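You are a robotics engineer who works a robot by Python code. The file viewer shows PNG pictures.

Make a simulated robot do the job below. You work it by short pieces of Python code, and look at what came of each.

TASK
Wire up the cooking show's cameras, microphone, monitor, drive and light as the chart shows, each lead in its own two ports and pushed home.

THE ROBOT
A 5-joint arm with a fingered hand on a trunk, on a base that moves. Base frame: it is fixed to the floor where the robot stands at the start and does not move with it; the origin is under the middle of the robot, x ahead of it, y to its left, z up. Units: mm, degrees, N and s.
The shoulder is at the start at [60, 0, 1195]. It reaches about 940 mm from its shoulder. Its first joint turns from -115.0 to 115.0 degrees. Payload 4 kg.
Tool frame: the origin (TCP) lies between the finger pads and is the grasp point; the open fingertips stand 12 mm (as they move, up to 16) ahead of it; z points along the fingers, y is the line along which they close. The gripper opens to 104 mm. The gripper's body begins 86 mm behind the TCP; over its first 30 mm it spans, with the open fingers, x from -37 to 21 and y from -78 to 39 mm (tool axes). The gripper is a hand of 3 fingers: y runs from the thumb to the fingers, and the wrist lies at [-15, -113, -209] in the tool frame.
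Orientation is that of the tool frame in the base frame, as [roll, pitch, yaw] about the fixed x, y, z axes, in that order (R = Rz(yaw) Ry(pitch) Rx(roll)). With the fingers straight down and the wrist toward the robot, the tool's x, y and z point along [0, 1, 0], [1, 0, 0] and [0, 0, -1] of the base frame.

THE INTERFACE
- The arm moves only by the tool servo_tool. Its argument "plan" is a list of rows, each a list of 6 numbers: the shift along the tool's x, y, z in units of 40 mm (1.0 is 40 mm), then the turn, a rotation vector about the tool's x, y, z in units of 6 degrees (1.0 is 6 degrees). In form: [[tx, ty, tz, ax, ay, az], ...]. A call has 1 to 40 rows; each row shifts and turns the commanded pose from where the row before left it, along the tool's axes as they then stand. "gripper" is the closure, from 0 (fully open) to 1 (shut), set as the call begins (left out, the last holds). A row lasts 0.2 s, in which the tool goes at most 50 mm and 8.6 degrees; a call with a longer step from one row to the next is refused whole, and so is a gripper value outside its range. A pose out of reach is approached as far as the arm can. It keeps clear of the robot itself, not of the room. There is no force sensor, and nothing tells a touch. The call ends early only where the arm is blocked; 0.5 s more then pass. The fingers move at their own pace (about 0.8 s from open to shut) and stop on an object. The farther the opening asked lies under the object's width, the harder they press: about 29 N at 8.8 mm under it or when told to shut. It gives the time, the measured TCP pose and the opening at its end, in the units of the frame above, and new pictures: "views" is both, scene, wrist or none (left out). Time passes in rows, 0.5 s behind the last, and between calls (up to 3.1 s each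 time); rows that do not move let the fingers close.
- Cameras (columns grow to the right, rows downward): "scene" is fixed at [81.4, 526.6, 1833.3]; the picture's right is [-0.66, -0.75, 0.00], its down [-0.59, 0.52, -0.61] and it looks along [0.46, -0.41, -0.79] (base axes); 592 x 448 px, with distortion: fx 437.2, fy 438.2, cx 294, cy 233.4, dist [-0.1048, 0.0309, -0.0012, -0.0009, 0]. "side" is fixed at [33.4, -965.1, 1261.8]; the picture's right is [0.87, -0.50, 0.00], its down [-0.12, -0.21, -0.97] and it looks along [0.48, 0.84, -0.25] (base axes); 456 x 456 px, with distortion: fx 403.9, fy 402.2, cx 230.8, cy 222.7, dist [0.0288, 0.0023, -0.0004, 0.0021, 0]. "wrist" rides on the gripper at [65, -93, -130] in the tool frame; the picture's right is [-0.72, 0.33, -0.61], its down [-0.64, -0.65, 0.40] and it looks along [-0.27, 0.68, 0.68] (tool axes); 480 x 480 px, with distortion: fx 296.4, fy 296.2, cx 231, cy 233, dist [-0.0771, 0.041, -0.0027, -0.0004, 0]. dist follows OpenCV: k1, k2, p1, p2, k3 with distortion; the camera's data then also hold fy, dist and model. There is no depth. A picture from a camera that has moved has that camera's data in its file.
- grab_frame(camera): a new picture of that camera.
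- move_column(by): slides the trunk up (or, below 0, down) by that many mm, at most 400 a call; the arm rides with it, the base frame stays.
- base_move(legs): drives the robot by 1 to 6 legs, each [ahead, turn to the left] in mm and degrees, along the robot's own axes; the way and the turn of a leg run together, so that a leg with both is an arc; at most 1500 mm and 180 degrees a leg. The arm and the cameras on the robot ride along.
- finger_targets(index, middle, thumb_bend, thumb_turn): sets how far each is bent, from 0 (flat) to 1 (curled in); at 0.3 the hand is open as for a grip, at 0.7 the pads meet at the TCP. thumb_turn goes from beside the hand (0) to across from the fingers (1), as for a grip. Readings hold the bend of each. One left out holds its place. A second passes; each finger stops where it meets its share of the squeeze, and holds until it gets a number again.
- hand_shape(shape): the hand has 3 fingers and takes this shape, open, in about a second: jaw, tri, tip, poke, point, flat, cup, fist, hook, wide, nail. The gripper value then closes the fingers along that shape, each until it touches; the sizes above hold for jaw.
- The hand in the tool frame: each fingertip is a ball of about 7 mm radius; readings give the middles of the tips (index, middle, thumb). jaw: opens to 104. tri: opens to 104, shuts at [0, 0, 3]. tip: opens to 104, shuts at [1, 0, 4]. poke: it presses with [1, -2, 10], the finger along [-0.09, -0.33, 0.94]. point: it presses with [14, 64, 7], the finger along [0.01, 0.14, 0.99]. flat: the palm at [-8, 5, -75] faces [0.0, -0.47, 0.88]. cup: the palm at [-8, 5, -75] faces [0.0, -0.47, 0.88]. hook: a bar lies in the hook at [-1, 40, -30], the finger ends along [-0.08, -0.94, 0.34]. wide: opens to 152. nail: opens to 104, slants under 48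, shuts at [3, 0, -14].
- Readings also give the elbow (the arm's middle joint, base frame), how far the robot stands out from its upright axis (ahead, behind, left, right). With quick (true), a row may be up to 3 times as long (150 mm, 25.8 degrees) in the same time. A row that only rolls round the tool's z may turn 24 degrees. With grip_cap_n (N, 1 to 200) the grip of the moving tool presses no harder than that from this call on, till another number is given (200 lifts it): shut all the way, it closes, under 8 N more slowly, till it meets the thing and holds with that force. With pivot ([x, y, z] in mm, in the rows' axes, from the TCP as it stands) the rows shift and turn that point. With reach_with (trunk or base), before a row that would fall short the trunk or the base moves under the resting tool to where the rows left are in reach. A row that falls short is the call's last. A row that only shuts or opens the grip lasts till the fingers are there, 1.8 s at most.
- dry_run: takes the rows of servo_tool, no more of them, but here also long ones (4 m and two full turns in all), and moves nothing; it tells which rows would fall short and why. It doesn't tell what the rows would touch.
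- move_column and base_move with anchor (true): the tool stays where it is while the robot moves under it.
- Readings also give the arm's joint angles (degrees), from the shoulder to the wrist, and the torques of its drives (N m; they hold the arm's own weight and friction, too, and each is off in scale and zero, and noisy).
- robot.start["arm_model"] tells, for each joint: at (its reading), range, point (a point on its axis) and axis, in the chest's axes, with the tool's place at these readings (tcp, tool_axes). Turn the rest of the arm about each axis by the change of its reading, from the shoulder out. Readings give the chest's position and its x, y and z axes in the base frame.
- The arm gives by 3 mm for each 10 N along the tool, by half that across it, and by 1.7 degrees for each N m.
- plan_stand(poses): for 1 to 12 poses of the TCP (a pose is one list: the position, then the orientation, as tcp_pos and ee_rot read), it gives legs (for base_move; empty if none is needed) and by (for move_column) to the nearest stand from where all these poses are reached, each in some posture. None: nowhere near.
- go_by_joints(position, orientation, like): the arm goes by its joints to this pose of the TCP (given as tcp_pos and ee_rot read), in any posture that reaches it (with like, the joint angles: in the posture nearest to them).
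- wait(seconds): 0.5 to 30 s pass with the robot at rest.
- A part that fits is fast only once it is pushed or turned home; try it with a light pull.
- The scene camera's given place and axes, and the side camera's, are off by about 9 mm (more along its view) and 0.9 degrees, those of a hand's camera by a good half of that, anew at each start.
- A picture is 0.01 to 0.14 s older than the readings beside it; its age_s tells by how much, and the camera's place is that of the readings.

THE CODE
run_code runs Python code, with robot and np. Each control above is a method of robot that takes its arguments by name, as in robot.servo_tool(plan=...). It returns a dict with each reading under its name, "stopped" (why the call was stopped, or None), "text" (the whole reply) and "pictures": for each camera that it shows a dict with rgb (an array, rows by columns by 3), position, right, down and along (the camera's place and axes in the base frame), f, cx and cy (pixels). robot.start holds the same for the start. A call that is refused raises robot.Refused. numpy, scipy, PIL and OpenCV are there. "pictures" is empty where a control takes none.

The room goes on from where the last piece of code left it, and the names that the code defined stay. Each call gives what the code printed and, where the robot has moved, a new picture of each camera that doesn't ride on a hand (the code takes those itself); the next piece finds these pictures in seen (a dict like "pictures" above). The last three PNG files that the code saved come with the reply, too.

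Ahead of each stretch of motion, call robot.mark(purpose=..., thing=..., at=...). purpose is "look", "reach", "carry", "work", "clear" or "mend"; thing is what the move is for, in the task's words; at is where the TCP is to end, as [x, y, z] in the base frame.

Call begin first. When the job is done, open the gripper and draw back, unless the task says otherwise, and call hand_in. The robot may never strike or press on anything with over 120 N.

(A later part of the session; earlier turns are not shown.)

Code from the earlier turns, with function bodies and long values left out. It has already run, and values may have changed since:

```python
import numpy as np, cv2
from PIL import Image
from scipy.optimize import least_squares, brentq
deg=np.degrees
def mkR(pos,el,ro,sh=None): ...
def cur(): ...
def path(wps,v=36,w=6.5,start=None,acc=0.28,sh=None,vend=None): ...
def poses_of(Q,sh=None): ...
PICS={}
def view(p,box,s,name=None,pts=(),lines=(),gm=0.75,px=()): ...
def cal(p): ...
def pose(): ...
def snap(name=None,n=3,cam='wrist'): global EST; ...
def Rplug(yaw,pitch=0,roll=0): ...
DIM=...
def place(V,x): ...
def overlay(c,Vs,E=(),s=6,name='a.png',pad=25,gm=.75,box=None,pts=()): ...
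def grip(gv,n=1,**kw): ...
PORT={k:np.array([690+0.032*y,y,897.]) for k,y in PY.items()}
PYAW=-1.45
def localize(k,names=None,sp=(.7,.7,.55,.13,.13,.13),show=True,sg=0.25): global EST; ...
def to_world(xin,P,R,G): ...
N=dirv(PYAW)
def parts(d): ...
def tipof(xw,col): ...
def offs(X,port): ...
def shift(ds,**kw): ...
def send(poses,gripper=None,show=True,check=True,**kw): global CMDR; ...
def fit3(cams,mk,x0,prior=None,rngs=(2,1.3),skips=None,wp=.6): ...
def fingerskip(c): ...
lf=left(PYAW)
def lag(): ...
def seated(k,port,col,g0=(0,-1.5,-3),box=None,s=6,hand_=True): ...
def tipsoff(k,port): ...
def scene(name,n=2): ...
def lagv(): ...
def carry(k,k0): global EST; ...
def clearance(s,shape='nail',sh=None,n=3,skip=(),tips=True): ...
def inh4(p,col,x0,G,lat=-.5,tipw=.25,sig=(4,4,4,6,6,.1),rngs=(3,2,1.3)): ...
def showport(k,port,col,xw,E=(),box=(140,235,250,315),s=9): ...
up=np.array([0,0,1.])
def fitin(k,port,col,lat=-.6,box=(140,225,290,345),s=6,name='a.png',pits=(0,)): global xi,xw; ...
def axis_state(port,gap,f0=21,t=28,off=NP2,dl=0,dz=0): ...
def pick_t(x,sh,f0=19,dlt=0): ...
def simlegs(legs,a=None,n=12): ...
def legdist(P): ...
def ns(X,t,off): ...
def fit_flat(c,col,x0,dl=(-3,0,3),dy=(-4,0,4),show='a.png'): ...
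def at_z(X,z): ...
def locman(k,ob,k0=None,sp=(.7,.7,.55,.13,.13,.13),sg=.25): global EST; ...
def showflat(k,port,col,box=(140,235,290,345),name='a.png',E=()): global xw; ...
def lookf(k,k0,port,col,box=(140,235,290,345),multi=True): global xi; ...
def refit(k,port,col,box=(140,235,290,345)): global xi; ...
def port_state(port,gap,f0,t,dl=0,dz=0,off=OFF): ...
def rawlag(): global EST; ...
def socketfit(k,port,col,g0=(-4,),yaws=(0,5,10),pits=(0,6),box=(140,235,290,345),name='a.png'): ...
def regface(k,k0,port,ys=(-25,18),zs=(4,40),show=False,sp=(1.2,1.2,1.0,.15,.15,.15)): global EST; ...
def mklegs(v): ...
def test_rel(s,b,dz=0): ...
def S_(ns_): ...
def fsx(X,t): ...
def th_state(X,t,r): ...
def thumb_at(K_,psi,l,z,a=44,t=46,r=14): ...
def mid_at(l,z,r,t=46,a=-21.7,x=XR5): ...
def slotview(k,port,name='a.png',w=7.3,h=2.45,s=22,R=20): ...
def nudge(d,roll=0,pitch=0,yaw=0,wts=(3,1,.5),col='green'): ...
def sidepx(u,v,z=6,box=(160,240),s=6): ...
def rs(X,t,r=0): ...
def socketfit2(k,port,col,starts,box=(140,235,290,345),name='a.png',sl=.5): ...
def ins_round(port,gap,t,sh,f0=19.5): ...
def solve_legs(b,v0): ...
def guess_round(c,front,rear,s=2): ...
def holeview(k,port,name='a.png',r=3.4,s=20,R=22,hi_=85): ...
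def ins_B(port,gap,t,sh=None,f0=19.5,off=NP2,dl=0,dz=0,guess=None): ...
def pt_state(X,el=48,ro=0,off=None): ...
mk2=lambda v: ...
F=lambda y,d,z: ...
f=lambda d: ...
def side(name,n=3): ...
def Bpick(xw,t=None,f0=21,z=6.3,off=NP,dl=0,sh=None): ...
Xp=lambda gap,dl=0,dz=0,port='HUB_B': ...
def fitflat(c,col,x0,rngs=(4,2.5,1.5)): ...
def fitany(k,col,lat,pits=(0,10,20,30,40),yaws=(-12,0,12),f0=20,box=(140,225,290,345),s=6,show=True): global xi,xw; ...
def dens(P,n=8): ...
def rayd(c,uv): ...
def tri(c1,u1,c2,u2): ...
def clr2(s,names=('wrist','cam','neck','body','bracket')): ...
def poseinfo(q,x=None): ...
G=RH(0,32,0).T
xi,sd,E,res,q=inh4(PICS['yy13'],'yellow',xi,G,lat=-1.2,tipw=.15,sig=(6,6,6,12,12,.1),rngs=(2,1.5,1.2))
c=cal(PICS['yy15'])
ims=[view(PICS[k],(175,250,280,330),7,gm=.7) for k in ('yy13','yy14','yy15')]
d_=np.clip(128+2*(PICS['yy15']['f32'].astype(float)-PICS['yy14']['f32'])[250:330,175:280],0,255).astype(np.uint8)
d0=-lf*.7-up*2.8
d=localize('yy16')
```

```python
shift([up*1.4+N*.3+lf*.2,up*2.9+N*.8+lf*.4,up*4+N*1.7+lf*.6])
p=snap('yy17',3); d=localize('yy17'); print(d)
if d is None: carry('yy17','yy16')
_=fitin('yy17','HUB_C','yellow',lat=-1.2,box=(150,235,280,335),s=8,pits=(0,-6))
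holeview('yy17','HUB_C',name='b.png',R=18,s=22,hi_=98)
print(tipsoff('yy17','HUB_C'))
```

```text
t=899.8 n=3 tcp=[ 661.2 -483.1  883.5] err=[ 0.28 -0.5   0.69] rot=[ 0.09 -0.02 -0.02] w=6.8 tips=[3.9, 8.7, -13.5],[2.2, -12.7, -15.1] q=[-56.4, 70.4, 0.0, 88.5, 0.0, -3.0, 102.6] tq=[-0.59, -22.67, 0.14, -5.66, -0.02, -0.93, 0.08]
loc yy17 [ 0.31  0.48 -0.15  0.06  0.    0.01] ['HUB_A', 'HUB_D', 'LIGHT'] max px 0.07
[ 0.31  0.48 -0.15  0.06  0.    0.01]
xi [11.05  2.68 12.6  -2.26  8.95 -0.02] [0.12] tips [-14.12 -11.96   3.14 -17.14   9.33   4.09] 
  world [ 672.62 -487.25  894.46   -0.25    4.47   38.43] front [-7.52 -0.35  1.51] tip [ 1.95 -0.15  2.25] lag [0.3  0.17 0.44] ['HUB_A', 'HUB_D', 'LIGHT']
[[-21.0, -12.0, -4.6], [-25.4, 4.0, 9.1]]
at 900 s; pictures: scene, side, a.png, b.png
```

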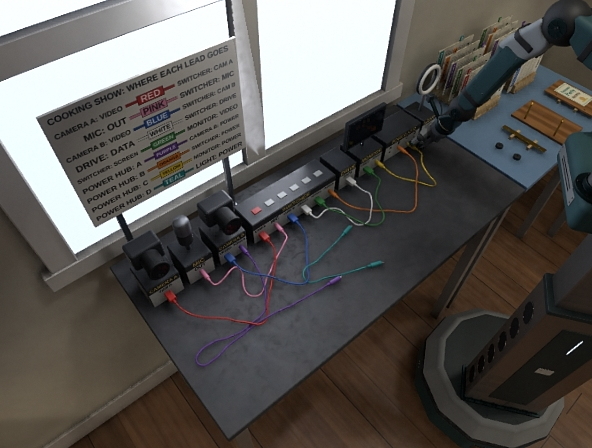

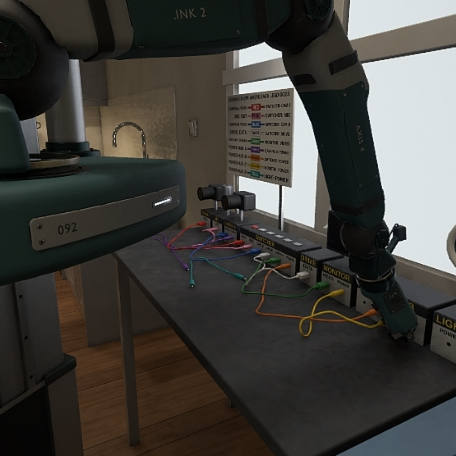

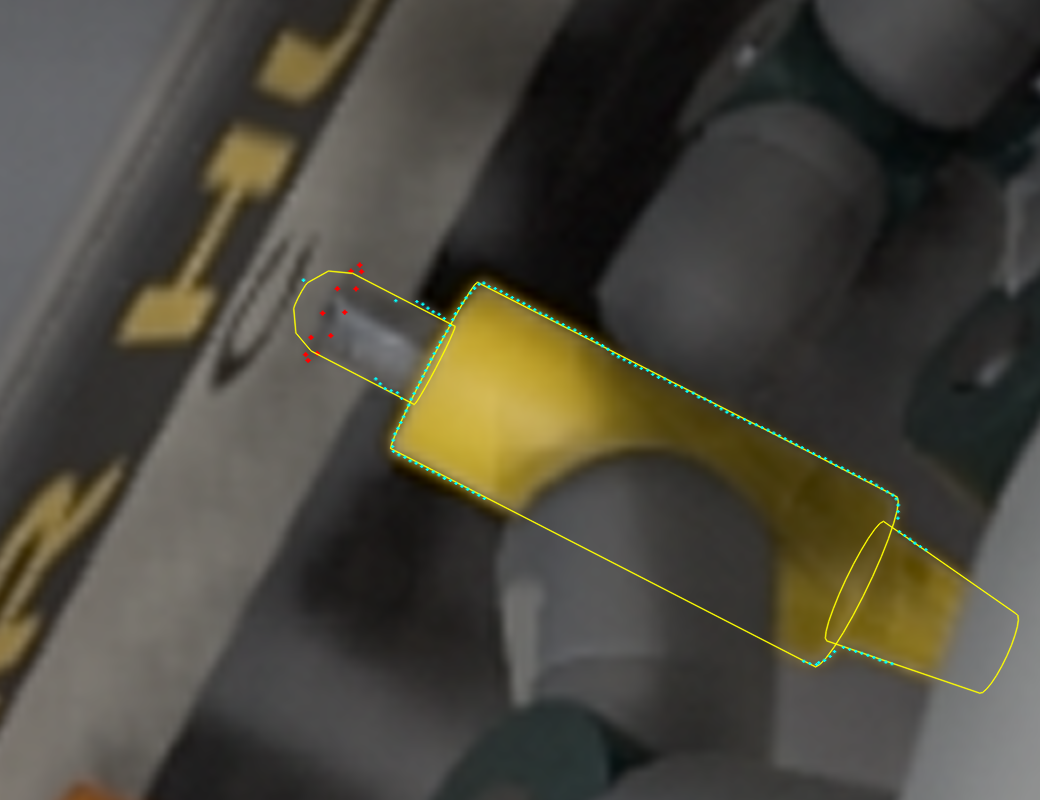

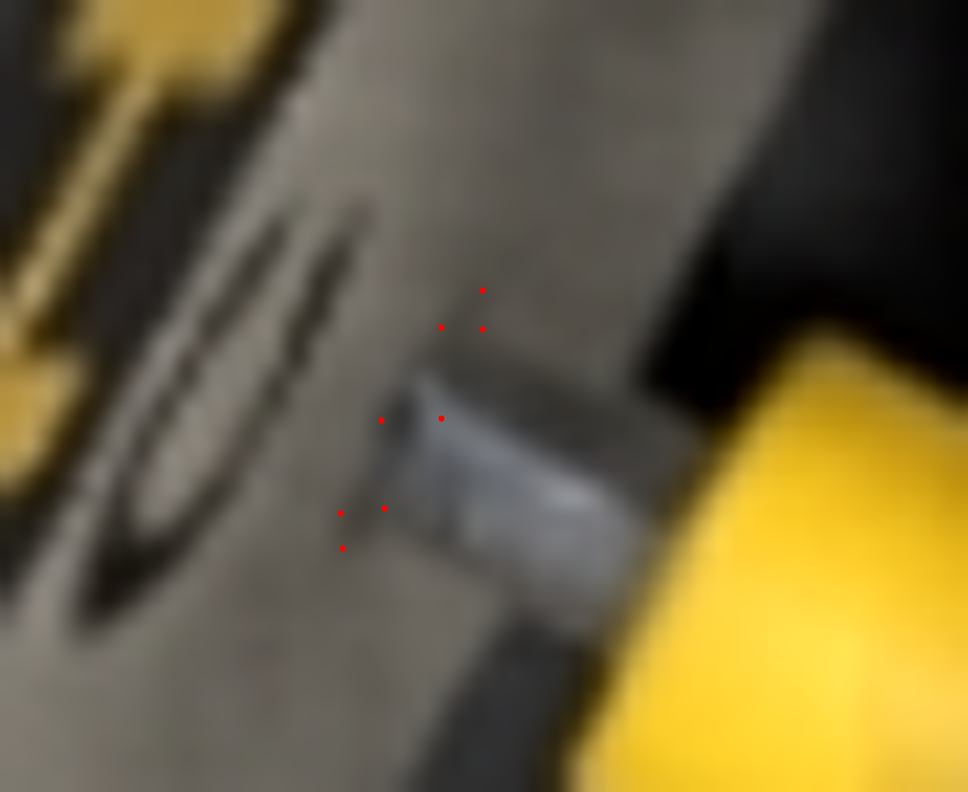

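```python
shift([up*.6+N*1.0+lf*.2,up*1+N*2.2+lf*.3],grip_cap_n=7)
p=snap('yy18',2); d=localize('yy18'); print(d)
if d is None: carry('yy18','yy17')
_=fitin('yy18','HUB_C','yellow',lat=-.3,box=(150,235,280,335),s=8,pits=(0,-5))
holeview('yy18','HUB_C',name='b.png',R=18,s=22,hi_=98)
print(tipsoff('yy18','HUB_C'))
```

```text
t=900.6 n=2 tcp=[ 662.6 -483.1  883.6] err=[-0.33 -0.39 -0.54] rot=[ 0.06 -0.03 -0.07] w=6.5 tips=[3.9, 8.7, -13.5],[3.7, -13.4, -15.0] q=[-56.5, 70.4, 0.0, 88.2, 0.0, -2.7, 102.7] tq=[-0.45, -24.7, 0.11, -6.82, -0.02, -1.33, 0.07]
loc yy18 [ 0.24  1.1   0.05  0.03 -0.    0.01] ['HUB_A', 'HUB_D', 'LIGHT'] max px 0.03
[ 0.24  1.1   0.05  0.03 -0.    0.01]
xi [10.06  1.41 11.06 -5.94  6.86 -0.  ] [0.17] tips [-12.4  -11.5    3.96 -15.49  10.38   5.51] 
  world [ 673.18 -486.91  893.48   -1.85    0.58   37.98] front [-6.97  0.01  0.53] tip [ 2.53 -0.06  0.63] lag [ 0.44 -0.85  0.44] ['HUB_A', 'HUB_D', 'LIGHT']
[[-19.4, -11.4, -3.5], [-22.5, 4.9, 11.1]]
at 901 s; pictures: scene, side, a.png, b.png
```

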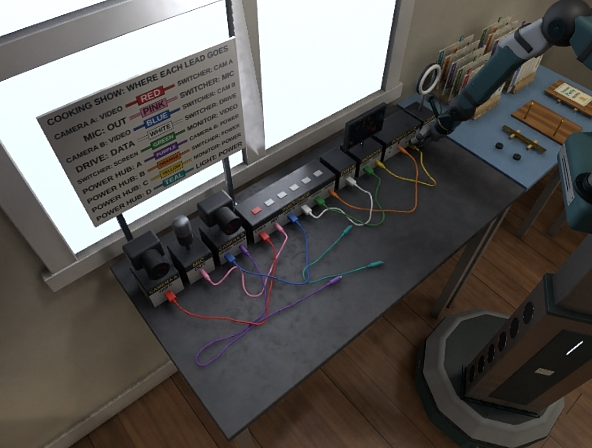

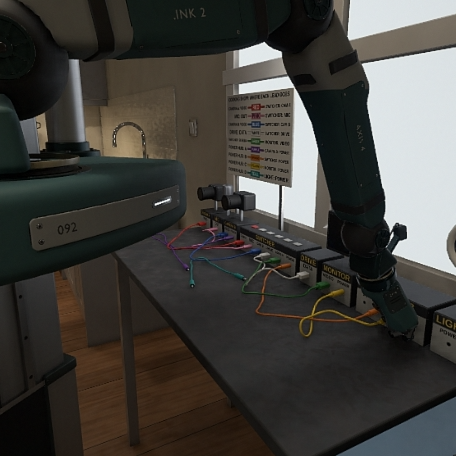

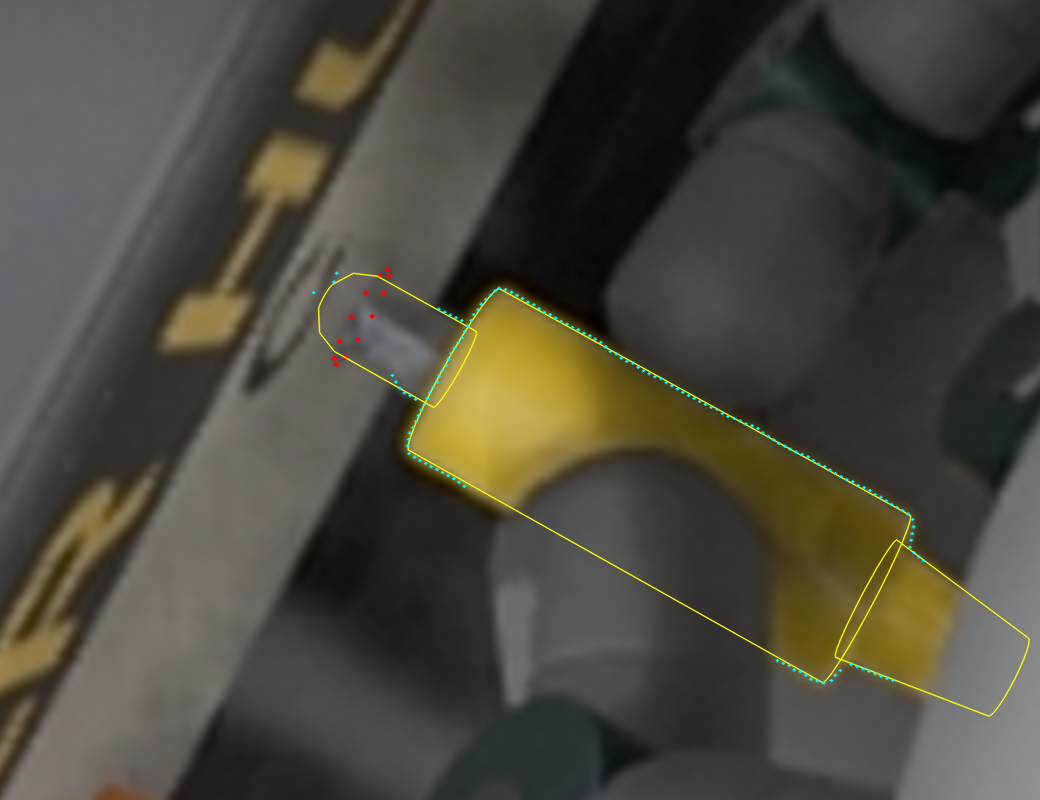

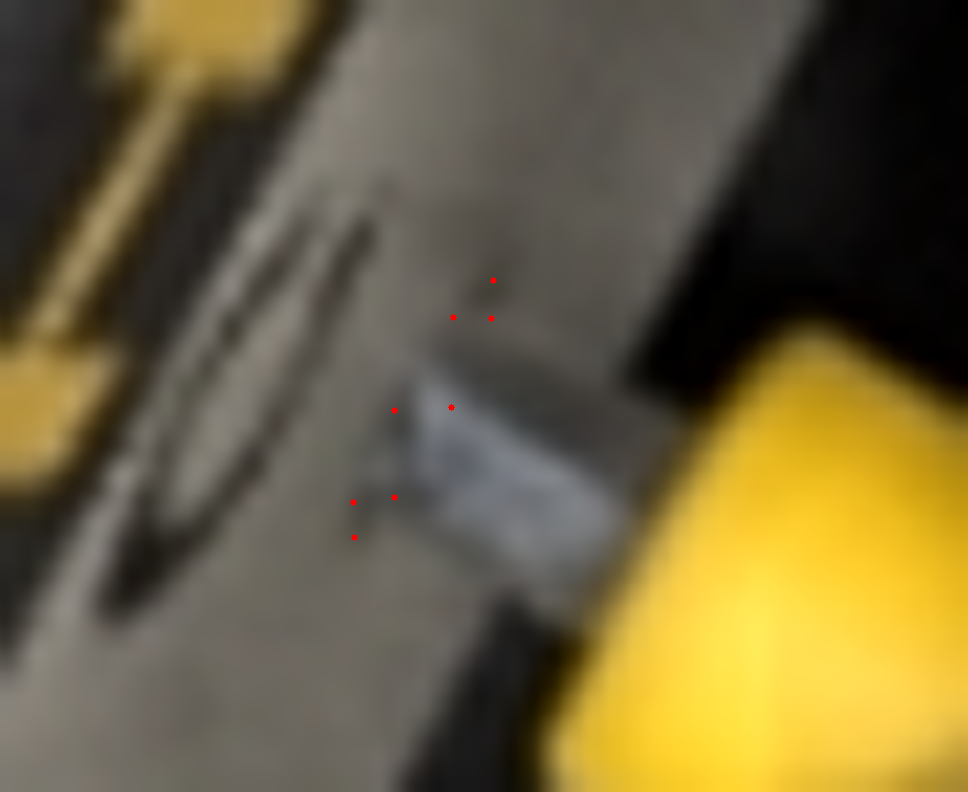

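```python
sG=axis_state('HUB_C',6.9,f0=21.5,t=28,off=np.array([2.8,-2.0,-14.8])); s0=cur(); L_=lagv(); print(sG-s0,L_,clearance(sG,n=3))
grip(0.84)
s1=cur(); adj=np.r_[-N*1.0,0,0]
send(poses_of([s1+(sG-s1)*u for u in (.4,.8,1)]))
p=snap('yy19',3); d=localize('yy19'); print(d)
if d is None: carry('yy19','yy18')
print(tipsoff('yy19','HUB_C'),lag())
Image.fromarray(seated('yy19','HUB_C','yellow',g0=(-7,-6),box=(150,235,280,335),s=8)).save('a.png')
```

```text
[-5.87  3.94 -3.32  2.06  7.2 ] [ 0.42 -0.86  0.44] [(6, 'midPIP', 'table'), (8, 'idxDIP', 'table'), (9, 'idxPIP', 'table')]
t=901.8 tcp=[662.7, -481.9, 885.1] w=16.5 tips=[[3.3, 16.6, -13.9], [-8.9, -4.0, -50.6], [2.9, -15.8, -15.5]] bend=[0.73, 0.95, 0.5, 1.0] tq=[-0.14, -21.5, 0.23, -4.0, 0.02, -0.47, 0.01]
t=902.7 n=3 tcp=[ 655.8 -478.9  881.4] err=[-0.63 -0.38  0.58] rot=[-0.08 -0.21  0.08] w=16.7 tips=[3.3, 16.6, -13.9],[2.9, -15.8, -15.5] q=[-57.0, 70.5, 0.0, 88.4, 0.0, -1.1, 109.6] tq=[-0.7, -21.64, 0.45, -4.05, -0.03, -0.51, 0.06]
loc yy19 [ 0.91  0.17 -0.79  0.08  0.02  0.07] ['HUB_A', 'HUB_D', 'LIGHT'] max px 0.15
[ 0.91  0.17 -0.79  0.08  0.02  0.07]
[[-26.6, -14.4, -13.2], [-27.8, 9.1, 9.1]] [-0.85  0.47  0.14]
yy19 HUB_C gap,lat,z,yaw,pitch,roll [-6.82 -0.37 -0.21 -0.2  -0.08  0.  ] sd 0.1 [0.12] 110
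at 903 s; pictures: scene, side, a.png
```

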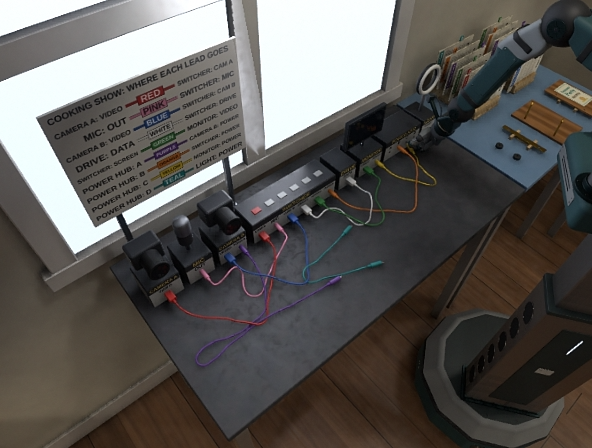

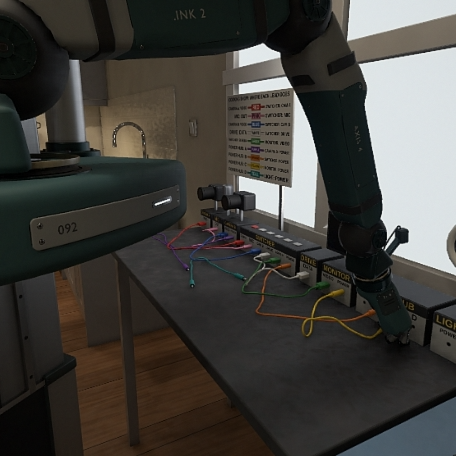

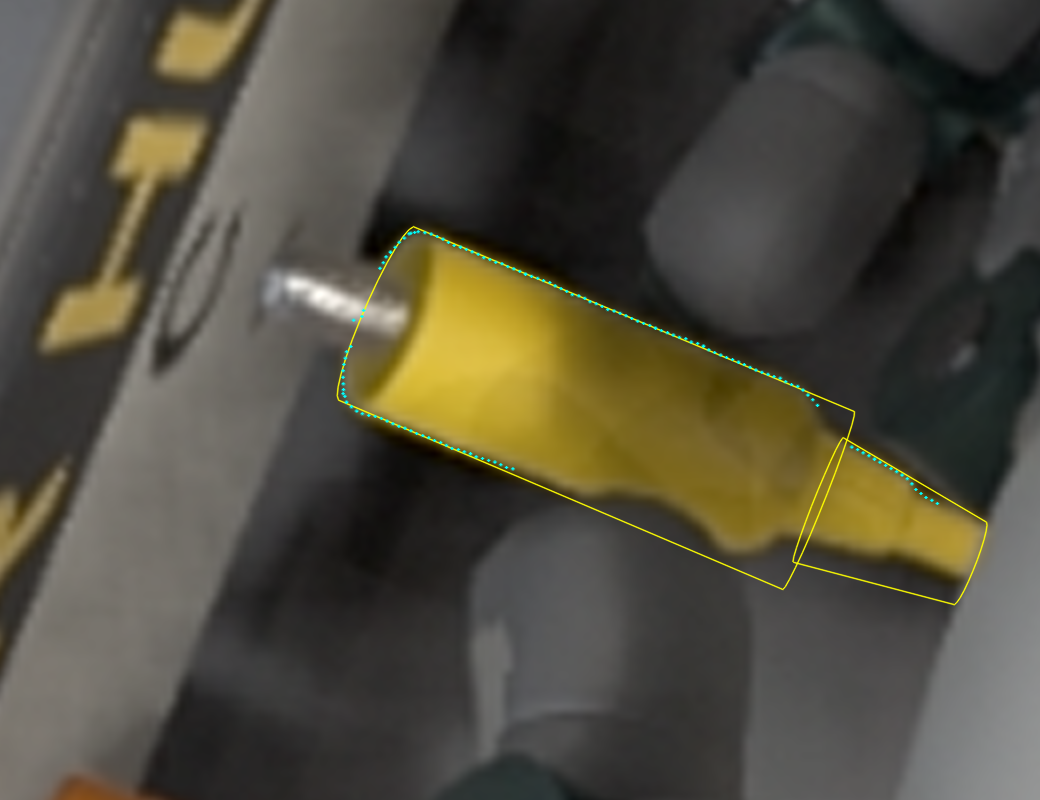

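```python
p=snap('yy20',3); d=localize('yy20'); c=cal(p)
dd=DIM['barrel']; mk1=lambda v:[[place(V,np.r_[v[:5],0]) for V in parts(dd)]]
out=[]
for pit in (20,28,36,44):
  for dep in (1,-0.5):
    x0=np.r_[PORT['HUB_C']+N*dep-9.5*Rplug(PYAW+2,pit)[:,0],PYAW+2,pit]
    x,sd,E,res=fit3([c],mk1,x0,prior=lambda v:np.r_[(v[:3]-x0[:3])/6,(v[3:]-x0[3:])/15],rngs=(5,3,2,1.3),skips=[fingerskip(c)])
    out.append((len(E[0])/(res[0]+.1),x,E,res,sd))
out.sort(key=lambda o:-o[0])
for o in out[:4]: x=np.r_[o[1],0]; print(round(o[0]),x[3:5].round(1),offs(x[:3],'HUB_C').round(1),offs(tipof(x,'yellow'),'HUB_C').round(1),o[3],o[4].round(1))
xw=np.r_[out[0][1],0]
Image.fromarray(showport('yy20','HUB_C','yellow',xw,out[0][2][0],box=(150,235,280,335),s=8)).save('a.png')
Image.fromarray(PICS['yy20']['rgb']).resize((960,960),Image.BICUBIC).save('c.png')
sd_=side('sd102',3); im=view(sd_,(280,285,430,375),6,gm=.55); cs=scene('sc102',3); im2=view(cs,(375,120,475,210),6,gm=.55)
Image.fromarray(np.hstack([im,im2])).save('b.png')
```

```text
loc yy20 [ 0.91  0.17 -0.78  0.09  0.02  0.07] ['HUB_A', 'HUB_D', 'LIGHT'] max px 0.15
810 [-5.1 34.4] [-8.5 -0.6  2.2] [-0.6 -1.1  7.6] [0.1] [0.1 0.1 0.7 0.2 0.8]
810 [-5.1 34.3] [-8.5 -0.6  2.2] [-0.6 -1.1  7.6] [0.1] [0.1 0.1 0.7 0.2 0.8]
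810 [-5.1 34.3] [-8.5 -0.6  2.2] [-0.6 -1.1  7.6] [0.1] [0.1 0.1 0.7 0.2 0.8]
810 [-5.1 34.3] [-8.5 -0.6  2.3] [-0.6 -1.1  7.6] [0.1] [0.1 0.1 0.7 0.2 0.8]
at 903 s; pictures: a.png, c.png, b.png
```

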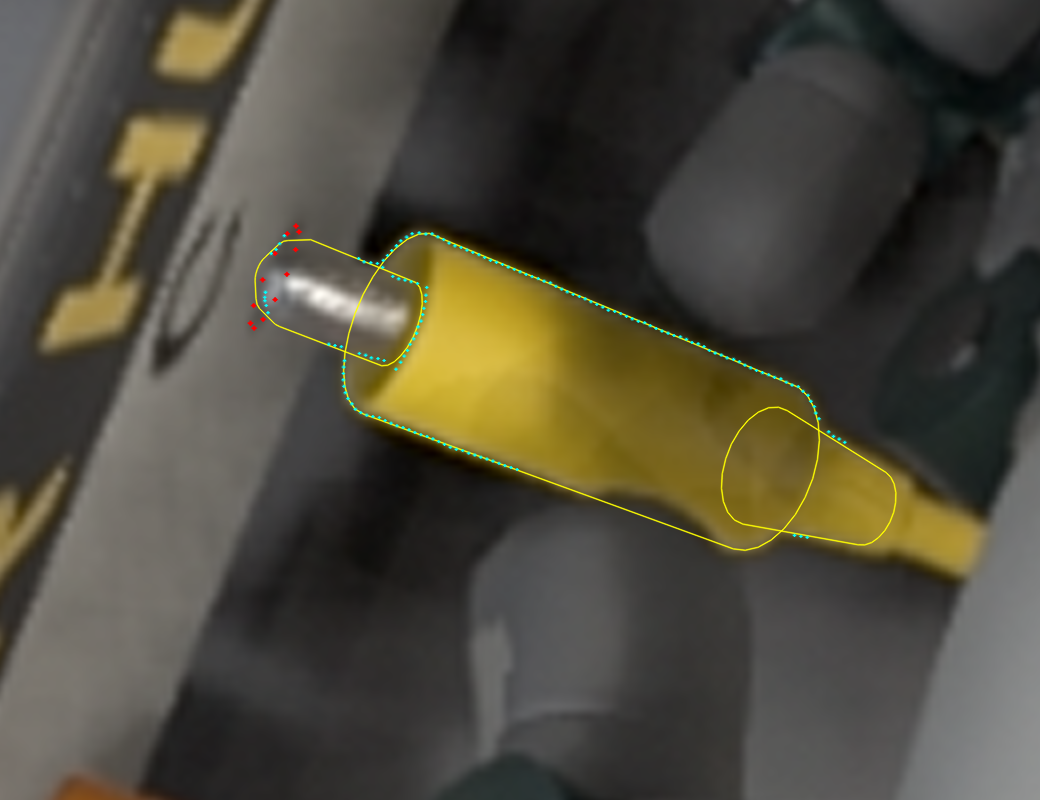

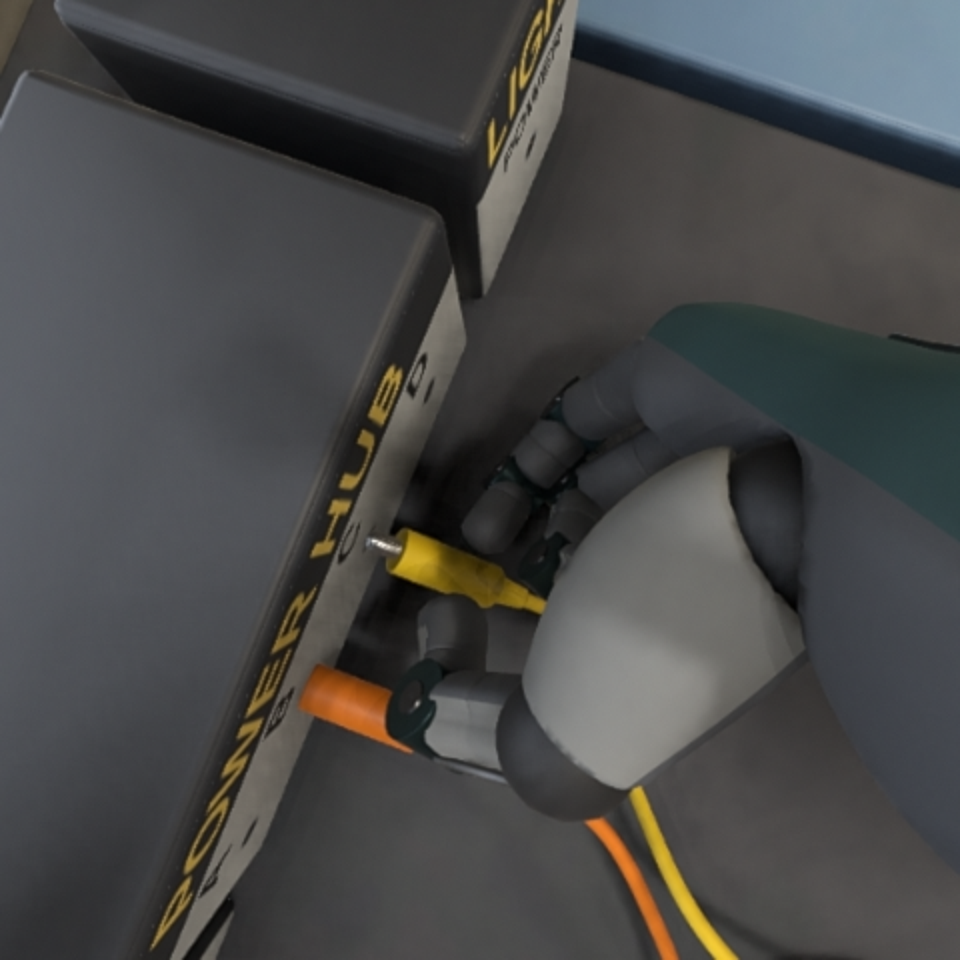

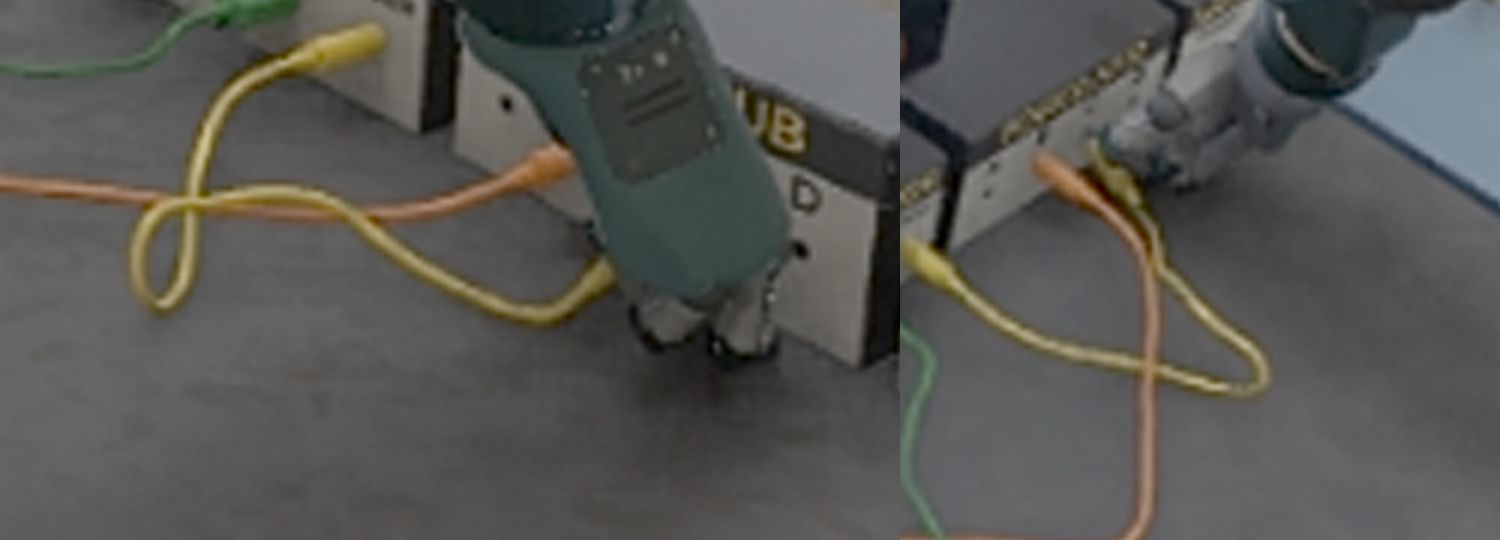

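```python
sd_=side('sd102',8); cs=scene('sc102',10)
def along_ray(x,c,dz):
    d=x[:3]-c['position']; y=x.copy(); y[:3]=x[:3]+d/d[2]*dz; return y
rows_=[]
for dz in (0,-3,-6):
    x=along_ray(xw,c,dz); Vs=[place(V,x) for V in parts(dd)]; ax=[x[:3]-Rplug(*x[3:6])[:,0]*u for u in (42,48,54,60)]
    a=overlay(sd_,Vs,(),s=12,name=None,box=np.array([355,305,405,345]),gm=.55,pts=ax+[PORT['HUB_D']])
    Vo=[place(V,np.r_[PORT['HUB_B'],PYAW,0,0]) for V in parts(dd)][:2]
    b=overlay(cs,Vs+Vo,(),s=15,name=None,box=np.array([392,137,432,169]),gm=.55,pts=ax)
    rows_.append(np.hstack([a,b]))
Image.fromarray(np.vstack(rows_)).save('a.png')
holeview('yy20','HUB_C',name='b.png',R=14,s=28,hi_=90)
```

```text
at 903 s; pictures: a.png, b.png
```

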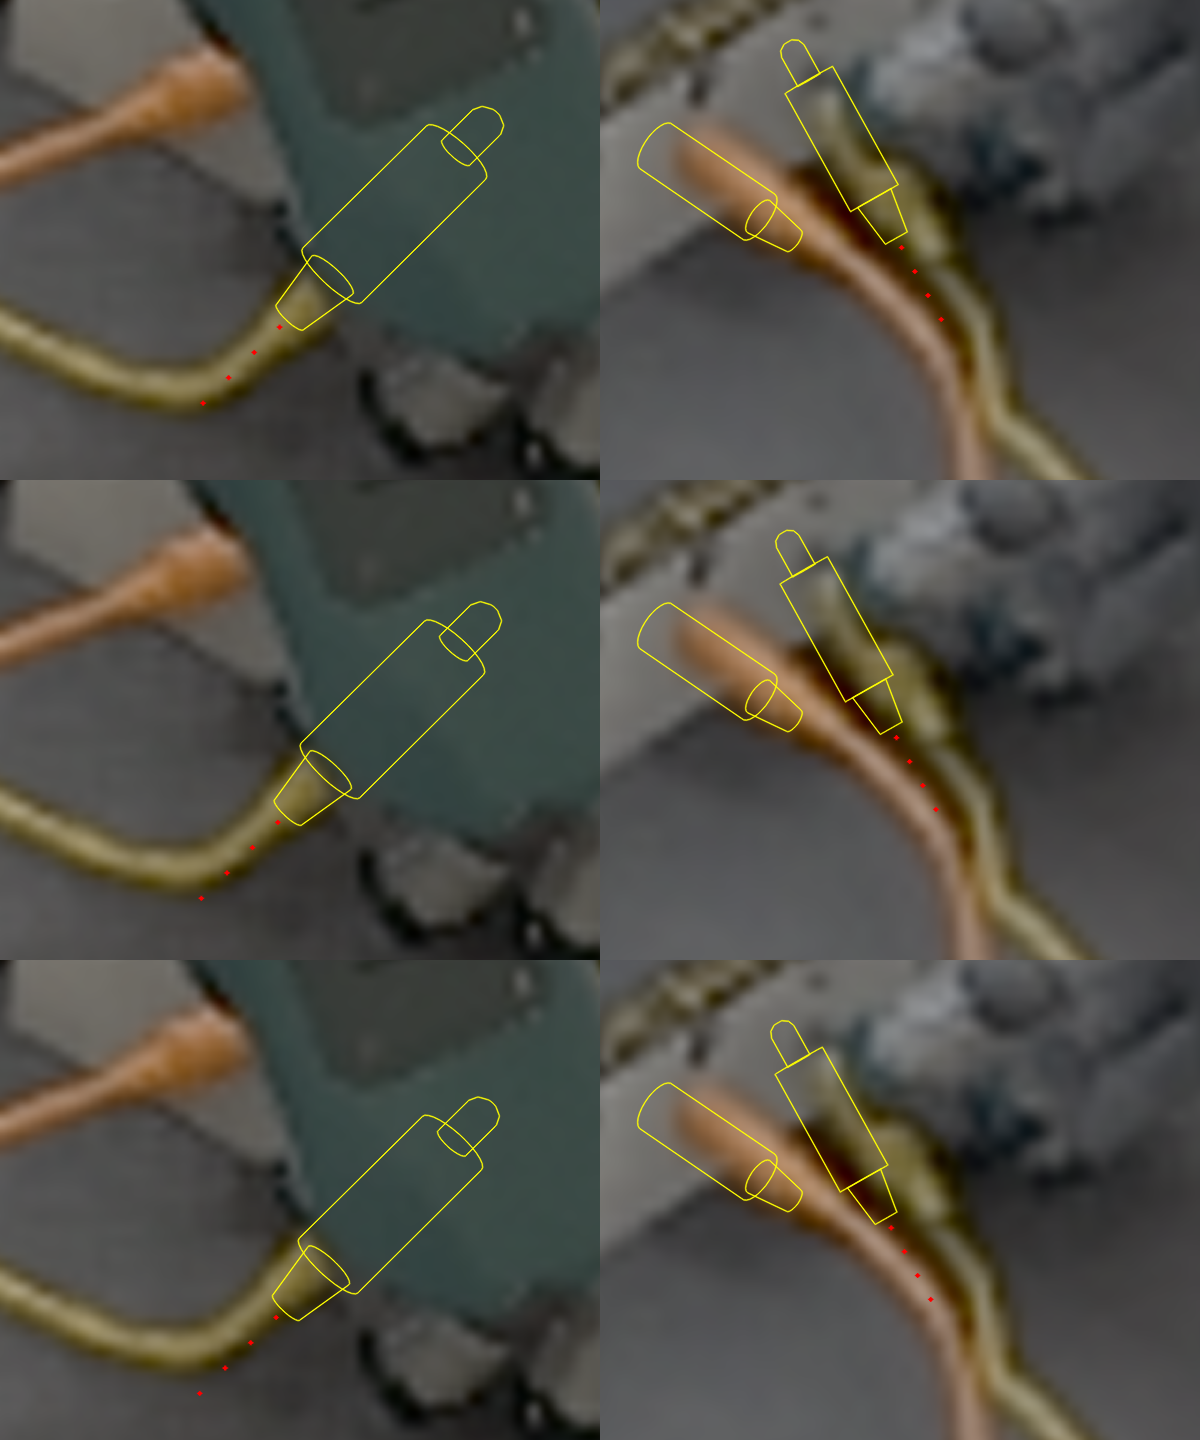

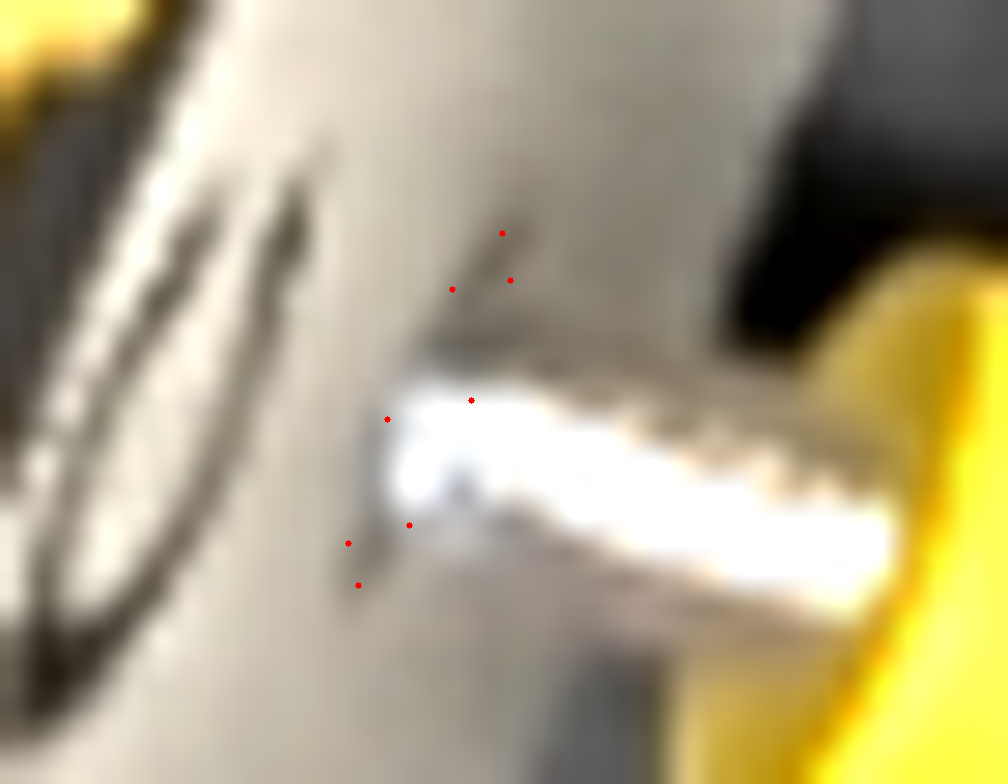

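```python
xl=along_ray(xw,c,-1.0); ax=Rplug(*xl[3:6])[:,0]; offc=np.array([3.0,-2.0,-14.6])
def st_at(X,el,ro,off):
    return np.r_[least_squares(lambda v:v+mkR(v,el,ro)@off-X,X).x,el,ro]
print(cur())
for f0 in (18,20):
  X=xl[:3]-ax*f0; print(f0,offs(X,'HUB_C'))
  for el in (70,64,58):
    for ro in (110,100,90,80):
        s=st_at(X,el,ro,offc); R=mkR(s[:3],el,ro); a=R.T@ax
        print(el,ro,'skew',deg(np.arcsin(-a[1])).round(),'t_eff',deg(np.arctan2(a[2],a[0])).round(),'roll',deg(np.arcsin(R[2,1])).round(),clearance(s,n=3))
```

```text
[ 657.28 -479.32  880.32   67.81  109.51]
18 [-23.17   0.47  -8.93]
70 110 skew 21.0 t_eff -3.0 roll -41.0 [(-2, 'midPIP', 'table'), (-1, 'idxDIP', 'table'), (0, 'idxPIP', 'table')]
70 100 skew 13.0 t_eff -8.0 roll -38.0 [(0, 'idxDIP', 'table'), (0, 'midPIP', 'table'), (3, 'idxPIP', 'table')]
70 90 skew 5.0 t_eff -14.0 roll -34.0 [(1, 'midPIP', 'table'), (2, 'idxDIP', 'table'), (6, 'idxPIP', 'table')]
70 80 skew -2.0 t_eff -20.0 roll -31.0 [(-2, 'idxPIP', 'boxes'), (3, 'idxDIP', 'table'), (3, 'idxMCP', 'boxes')]
64 110 skew 17.0 t_eff 2.0 roll -41.0 [(-4, 'midPIP', 'table'), (-1, 'idxDIP', 'table'), (-1, 'idxPIP', 'table')]
64 100 skew 10.0 t_eff -3.0 roll -37.0 [(-2, 'midPIP', 'table'), (0, 'idxDIP', 'table'), (3, 'idxPIP', 'table')]
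64 90 skew 2.0 t_eff -9.0 roll -33.0 [(0, 'midPIP', 'table'), (2, 'idxDIP', 'table'), (5, 'idxPIP', 'boxes')]
64 80 skew -6.0 t_eff -15.0 roll -29.0 [(-2, 'idxPIP', 'boxes'), (2, 'idxDIP', 'boxes'), (3, 'midPIP', 'table')]
58 110 skew 14.0 t_eff 7.0 roll -41.0 [(-5, 'midPIP', 'table'), (-2, 'idxPIP', 'table'), (-1, 'idxDIP', 'table')]
58 100 skew 6.0 t_eff 1.0 roll -36.0 [(-3, 'midPIP', 'table'), (1, 'idxDIP', 'table'), (2, 'idxPIP', 'table')]
58 90 skew -2.0 t_eff -4.0 roll -31.0 [(0, 'midPIP', 'table'), (3, 'idxDIP', 'table'), (5, 'idxPIP', 'boxes')]
58 80 skew -9.0 t_eff -10.0 roll -26.0 [(-2, 'idxPIP', 'boxes'), (1, 'idxDIP', 'boxes'), (2, 'midPIP', 'table')]
20 [-24.82   0.57 -10.06]
70 110 skew 21.0 t_eff -3.0 roll -41.0 [(-3, 'midPIP', 'table'), (-2, 'idxDIP', 'table'), (-1, 'idxPIP', 'table')]
70 100 skew 13.0 t_eff -8.0 roll -38.0 [(-2, 'midPIP', 'table'), (-1, 'idxDIP', 'table'), (2, 'idxPIP', 'table')]
70 90 skew 5.0 t_eff -14.0 roll -34.0 [(0, 'idxDIP', 'table'), (0, 'midPIP', 'table'), (5, 'idxPIP', 'table')]
70 80 skew -2.0 t_eff -20.0 roll -31.0 [(0, 'idxPIP', 'boxes'), (2, 'idxDIP', 'table'), (2, 'midPIP', 'table')]
64 110 skew 17.0 t_eff 2.0 roll -41.0 [(-5, 'midPIP', 'table'), (-3, 'idxDIP', 'table'), (-2, 'idxPIP', 'table')]
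64 100 skew 10.0 t_eff -3.0 roll -37.0 [(-3, 'midPIP', 'table'), (-1, 'idxDIP', 'table'), (2, 'idxPIP', 'table')]
64 90 skew 2.0 t_eff -9.0 roll -33.0 [(-1, 'midPIP', 'table'), (1, 'idxDIP', 'table'), (5, 'idxPIP', 'table')]
64 80 skew -6.0 t_eff -15.0 roll -29.0 [(0, 'idxPIP', 'boxes'), (2, 'midPIP', 'table'), (3, 'idxDIP', 'table')]
58 110 skew 14.0 t_eff 7.0 roll -41.0 [(-7, 'midPIP', 'table'), (-3, 'idxDIP', 'table'), (-3, 'idxPIP', 'table')]
58 100 skew 6.0 t_eff 1.0 roll -36.0 [(-4, 'midPIP', 'table'), (0, 'idxDIP', 'table'), (1, 'idxPIP', 'table')]
58 90 skew -2.0 t_eff -4.0 roll -31.0 [(-2, 'midPIP', 'table'), (2, 'idxDIP', 'table'), (6, 'idxPIP', 'table')]
58 80 skew -9.0 t_eff -10.0 roll -26.0 [(0, 'idxPIP', 'boxes'), (1, 'midPIP', 'table'), (3, 'idxDIP', 'boxes')]
at 903 s; pictures: none, as the robot has not moved
```

```python
X=xl[:3]-ax*18.7; sP=st_at(X,70,95,offc); print(clearance(sP,n=3))
Q=path([sP],v=6,w=4)
def tipd(q,T):
    R=mkR(q[:3],q[3],q[4]); o=[]
    for t_ in T:
        v=q[:3]+R@np.array(t_)-xl[:3]; o+=[round(v@ax,1),round(np.linalg.norm(v-(v@ax)*ax),1)]
    return o
for q in Q: print(tipd(q,[(2.5,17.5,-13.6),(2.6,-18,-15.2)]))
robot.mark(purpose='mend',thing='yellow lead',at=[float(v) for v in sP[:3]])
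send(poses_of(Q),gripper=0.8)
p=snap('yy21',3); d=localize('yy21'); c21=cal(p)
if d is None: carry('yy21','yy20'); c21=cal(p)
mk2=lambda v:[[place(V,np.r_[v[:5],0]) for V in parts(dd)]]*2
c20=cal(PICS['yy20'])
x2,sd,E2,res=fit3([c21,c20],mk2,xl[:5],rngs=(4,2.5,1.5),skips=[fingerskip(c21),fingerskip(c20)]); x2=np.r_[x2,0]
print(x2[3:5],offs(x2[:3],'HUB_C'),offs(tipof(x2,'yellow'),'HUB_C'),res,sd, 'baseline',c21['position']-c20['position'])
overlay(c21,mk2(x2)[0],E2[0],s=8,name='a.png',pad=30); print(lag())
```

```text
[(0, 'idxDIP', 'table'), (0, 'midPIP', 'table'), (4, 'idxPIP', 'table')]
[np.float64(-23.5), np.float64(15.7), np.float64(-11.9), np.float64(21.2)]
[np.float64(-23.3), np.float64(15.9), np.float64(-12.5), np.float64(20.4)]
[np.float64(-23.1), np.float64(16.5), np.float64(-13.4), np.float64(19.2)]
[np.float64(-22.9), np.float64(17.4), np.float64(-14.7), np.float64(17.7)]
[np.float64(-22.7), np.float64(18.3), np.float64(-15.6), np.float64(16.6)]
[np.float64(-22.5), np.float64(18.9), np.float64(-16.2), np.float64(16.0)]
[np.float64(-22.5), np.float64(19.2), np.float64(-16.4), np.float64(15.9)]
t=904.6 n=7 tcp=[ 657.8 -478.9  872.7] err=[-0.82 -0.33  1.97] rot=[-0.18  0.14  0.26] w=19.7 tips=[3.3, 16.6, -13.9],[2.6, -17.8, -14.9] q=[-56.5, 72.1, 0.0, 83.9, 0.0, 4.1, 94.7] tq=[0.45, -19.05, 0.21, -3.6, -0.02, -0.2, 0.03]
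[-3.49 28.16] [-6.82  0.94 -6.96] [ 1.55  0.64 -2.48] [0.3, 0.68] [0.08 0.04 0.34 0.16 0.76] baseline [12.01 15.63 -6.78]
[-0.16  0.41 -1.3 ]
at 905 s; pictures: scene, side, a.png
```

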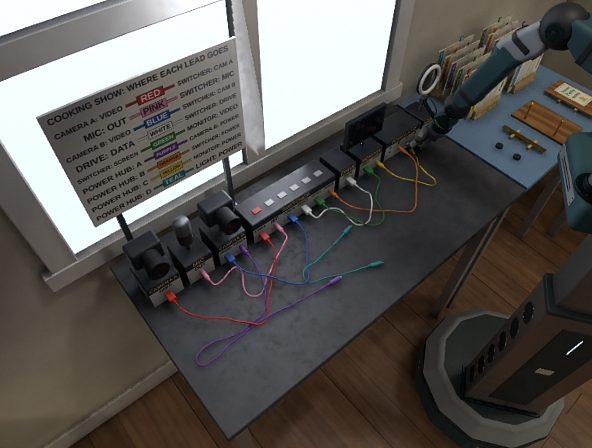

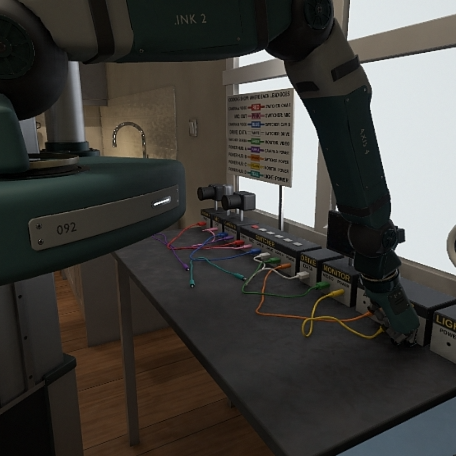

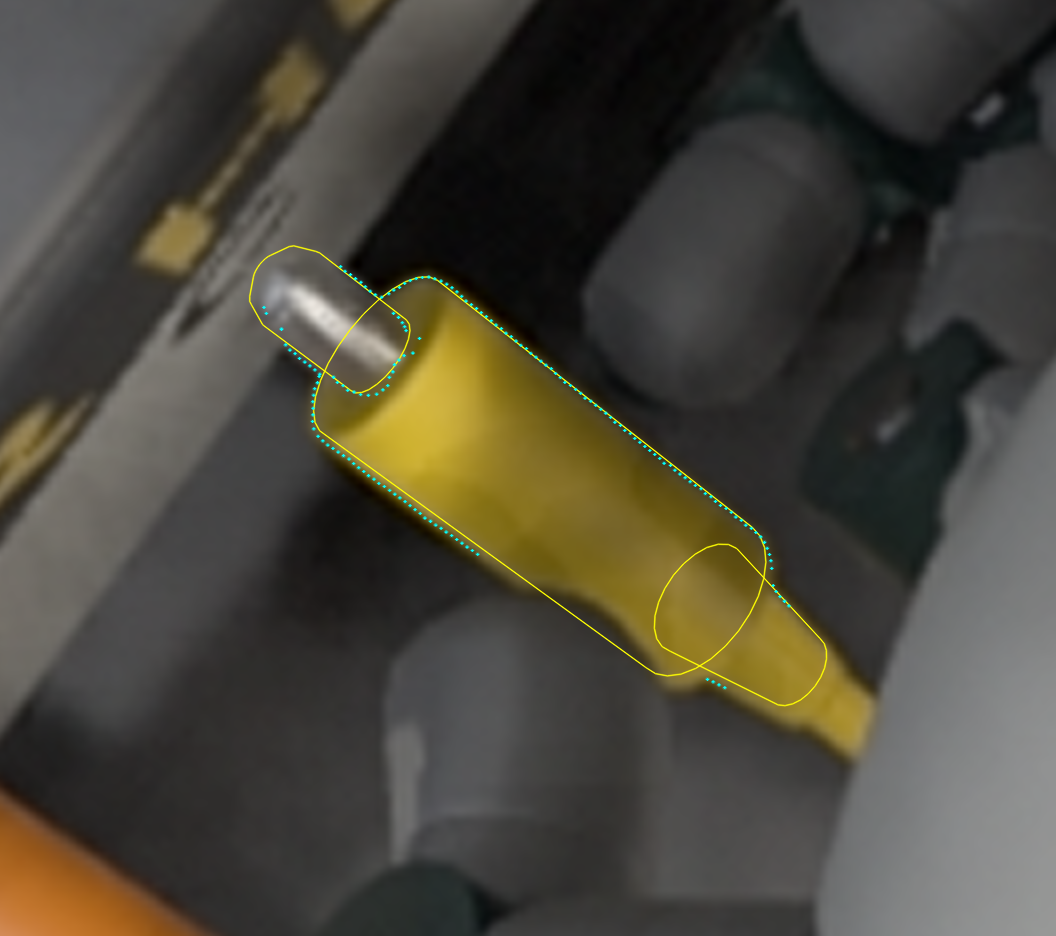

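```python
c=c21; x0=xl[:5].copy()
x,sd,E,res=fit3([c],mk1,x0,prior=lambda v:np.r_[(v[:3]-x0[:3])/6,(v[3:]-x0[3:])/15],rngs=(5,3,2,1.3),skips=[fingerskip(c)]); x21=np.r_[x,0]
print(x21[3:5],offs(x21[:3],'HUB_C'),offs(tipof(x21,'yellow'),'HUB_C'),res,sd)
P_,R_=pose()
for dz in (0,-1,-2,-3):
    x=along_ray(x21,c,dz); a=Rplug(*x[3:6])[:,0]; v=P_+R_@offc-x[:3]; e=np.cross(a,R_[:,1]); e/=np.linalg.norm(e); e*=-np.sign(e@R_[:,2]); l=np.cross(e,a)
    print(dz,'pinch along',(v@a).round(1),'above',(v@e).round(1),'to thumb',(v@l).round(1))
overlay(c,mk1(x21)[0],E[0],s=8,name='a.png',pad=30)
sd_=side('sd103',6); x=along_ray(x21,c,-1); Vs=[place(V,x) for V in parts(dd)]; axp=[x[:3]-Rplug(*x[3:6])[:,0]*u for u in (42,48,54,60)]
overlay(sd_,Vs,(),s=14,name='b.png',box=np.array([355,305,425,355]),gm=.55,pts=axp+[PORT['HUB_D']])
```

```text
[-4.36 32.63] [-7.77  0.86  0.37] [0.22 0.46 5.5 ] [0.09] [0.12 0.04 0.64 0.17 0.85]
0 pinch along -18.2 above 2.1 to thumb -0.4
-1 pinch along -17.7 above 2.8 to thumb 0.1
-2 pinch along -17.2 above 3.5 to thumb 0.6
-3 pinch along -16.7 above 4.2 to thumb 1.1
at 905 s; pictures: a.png, b.png
```

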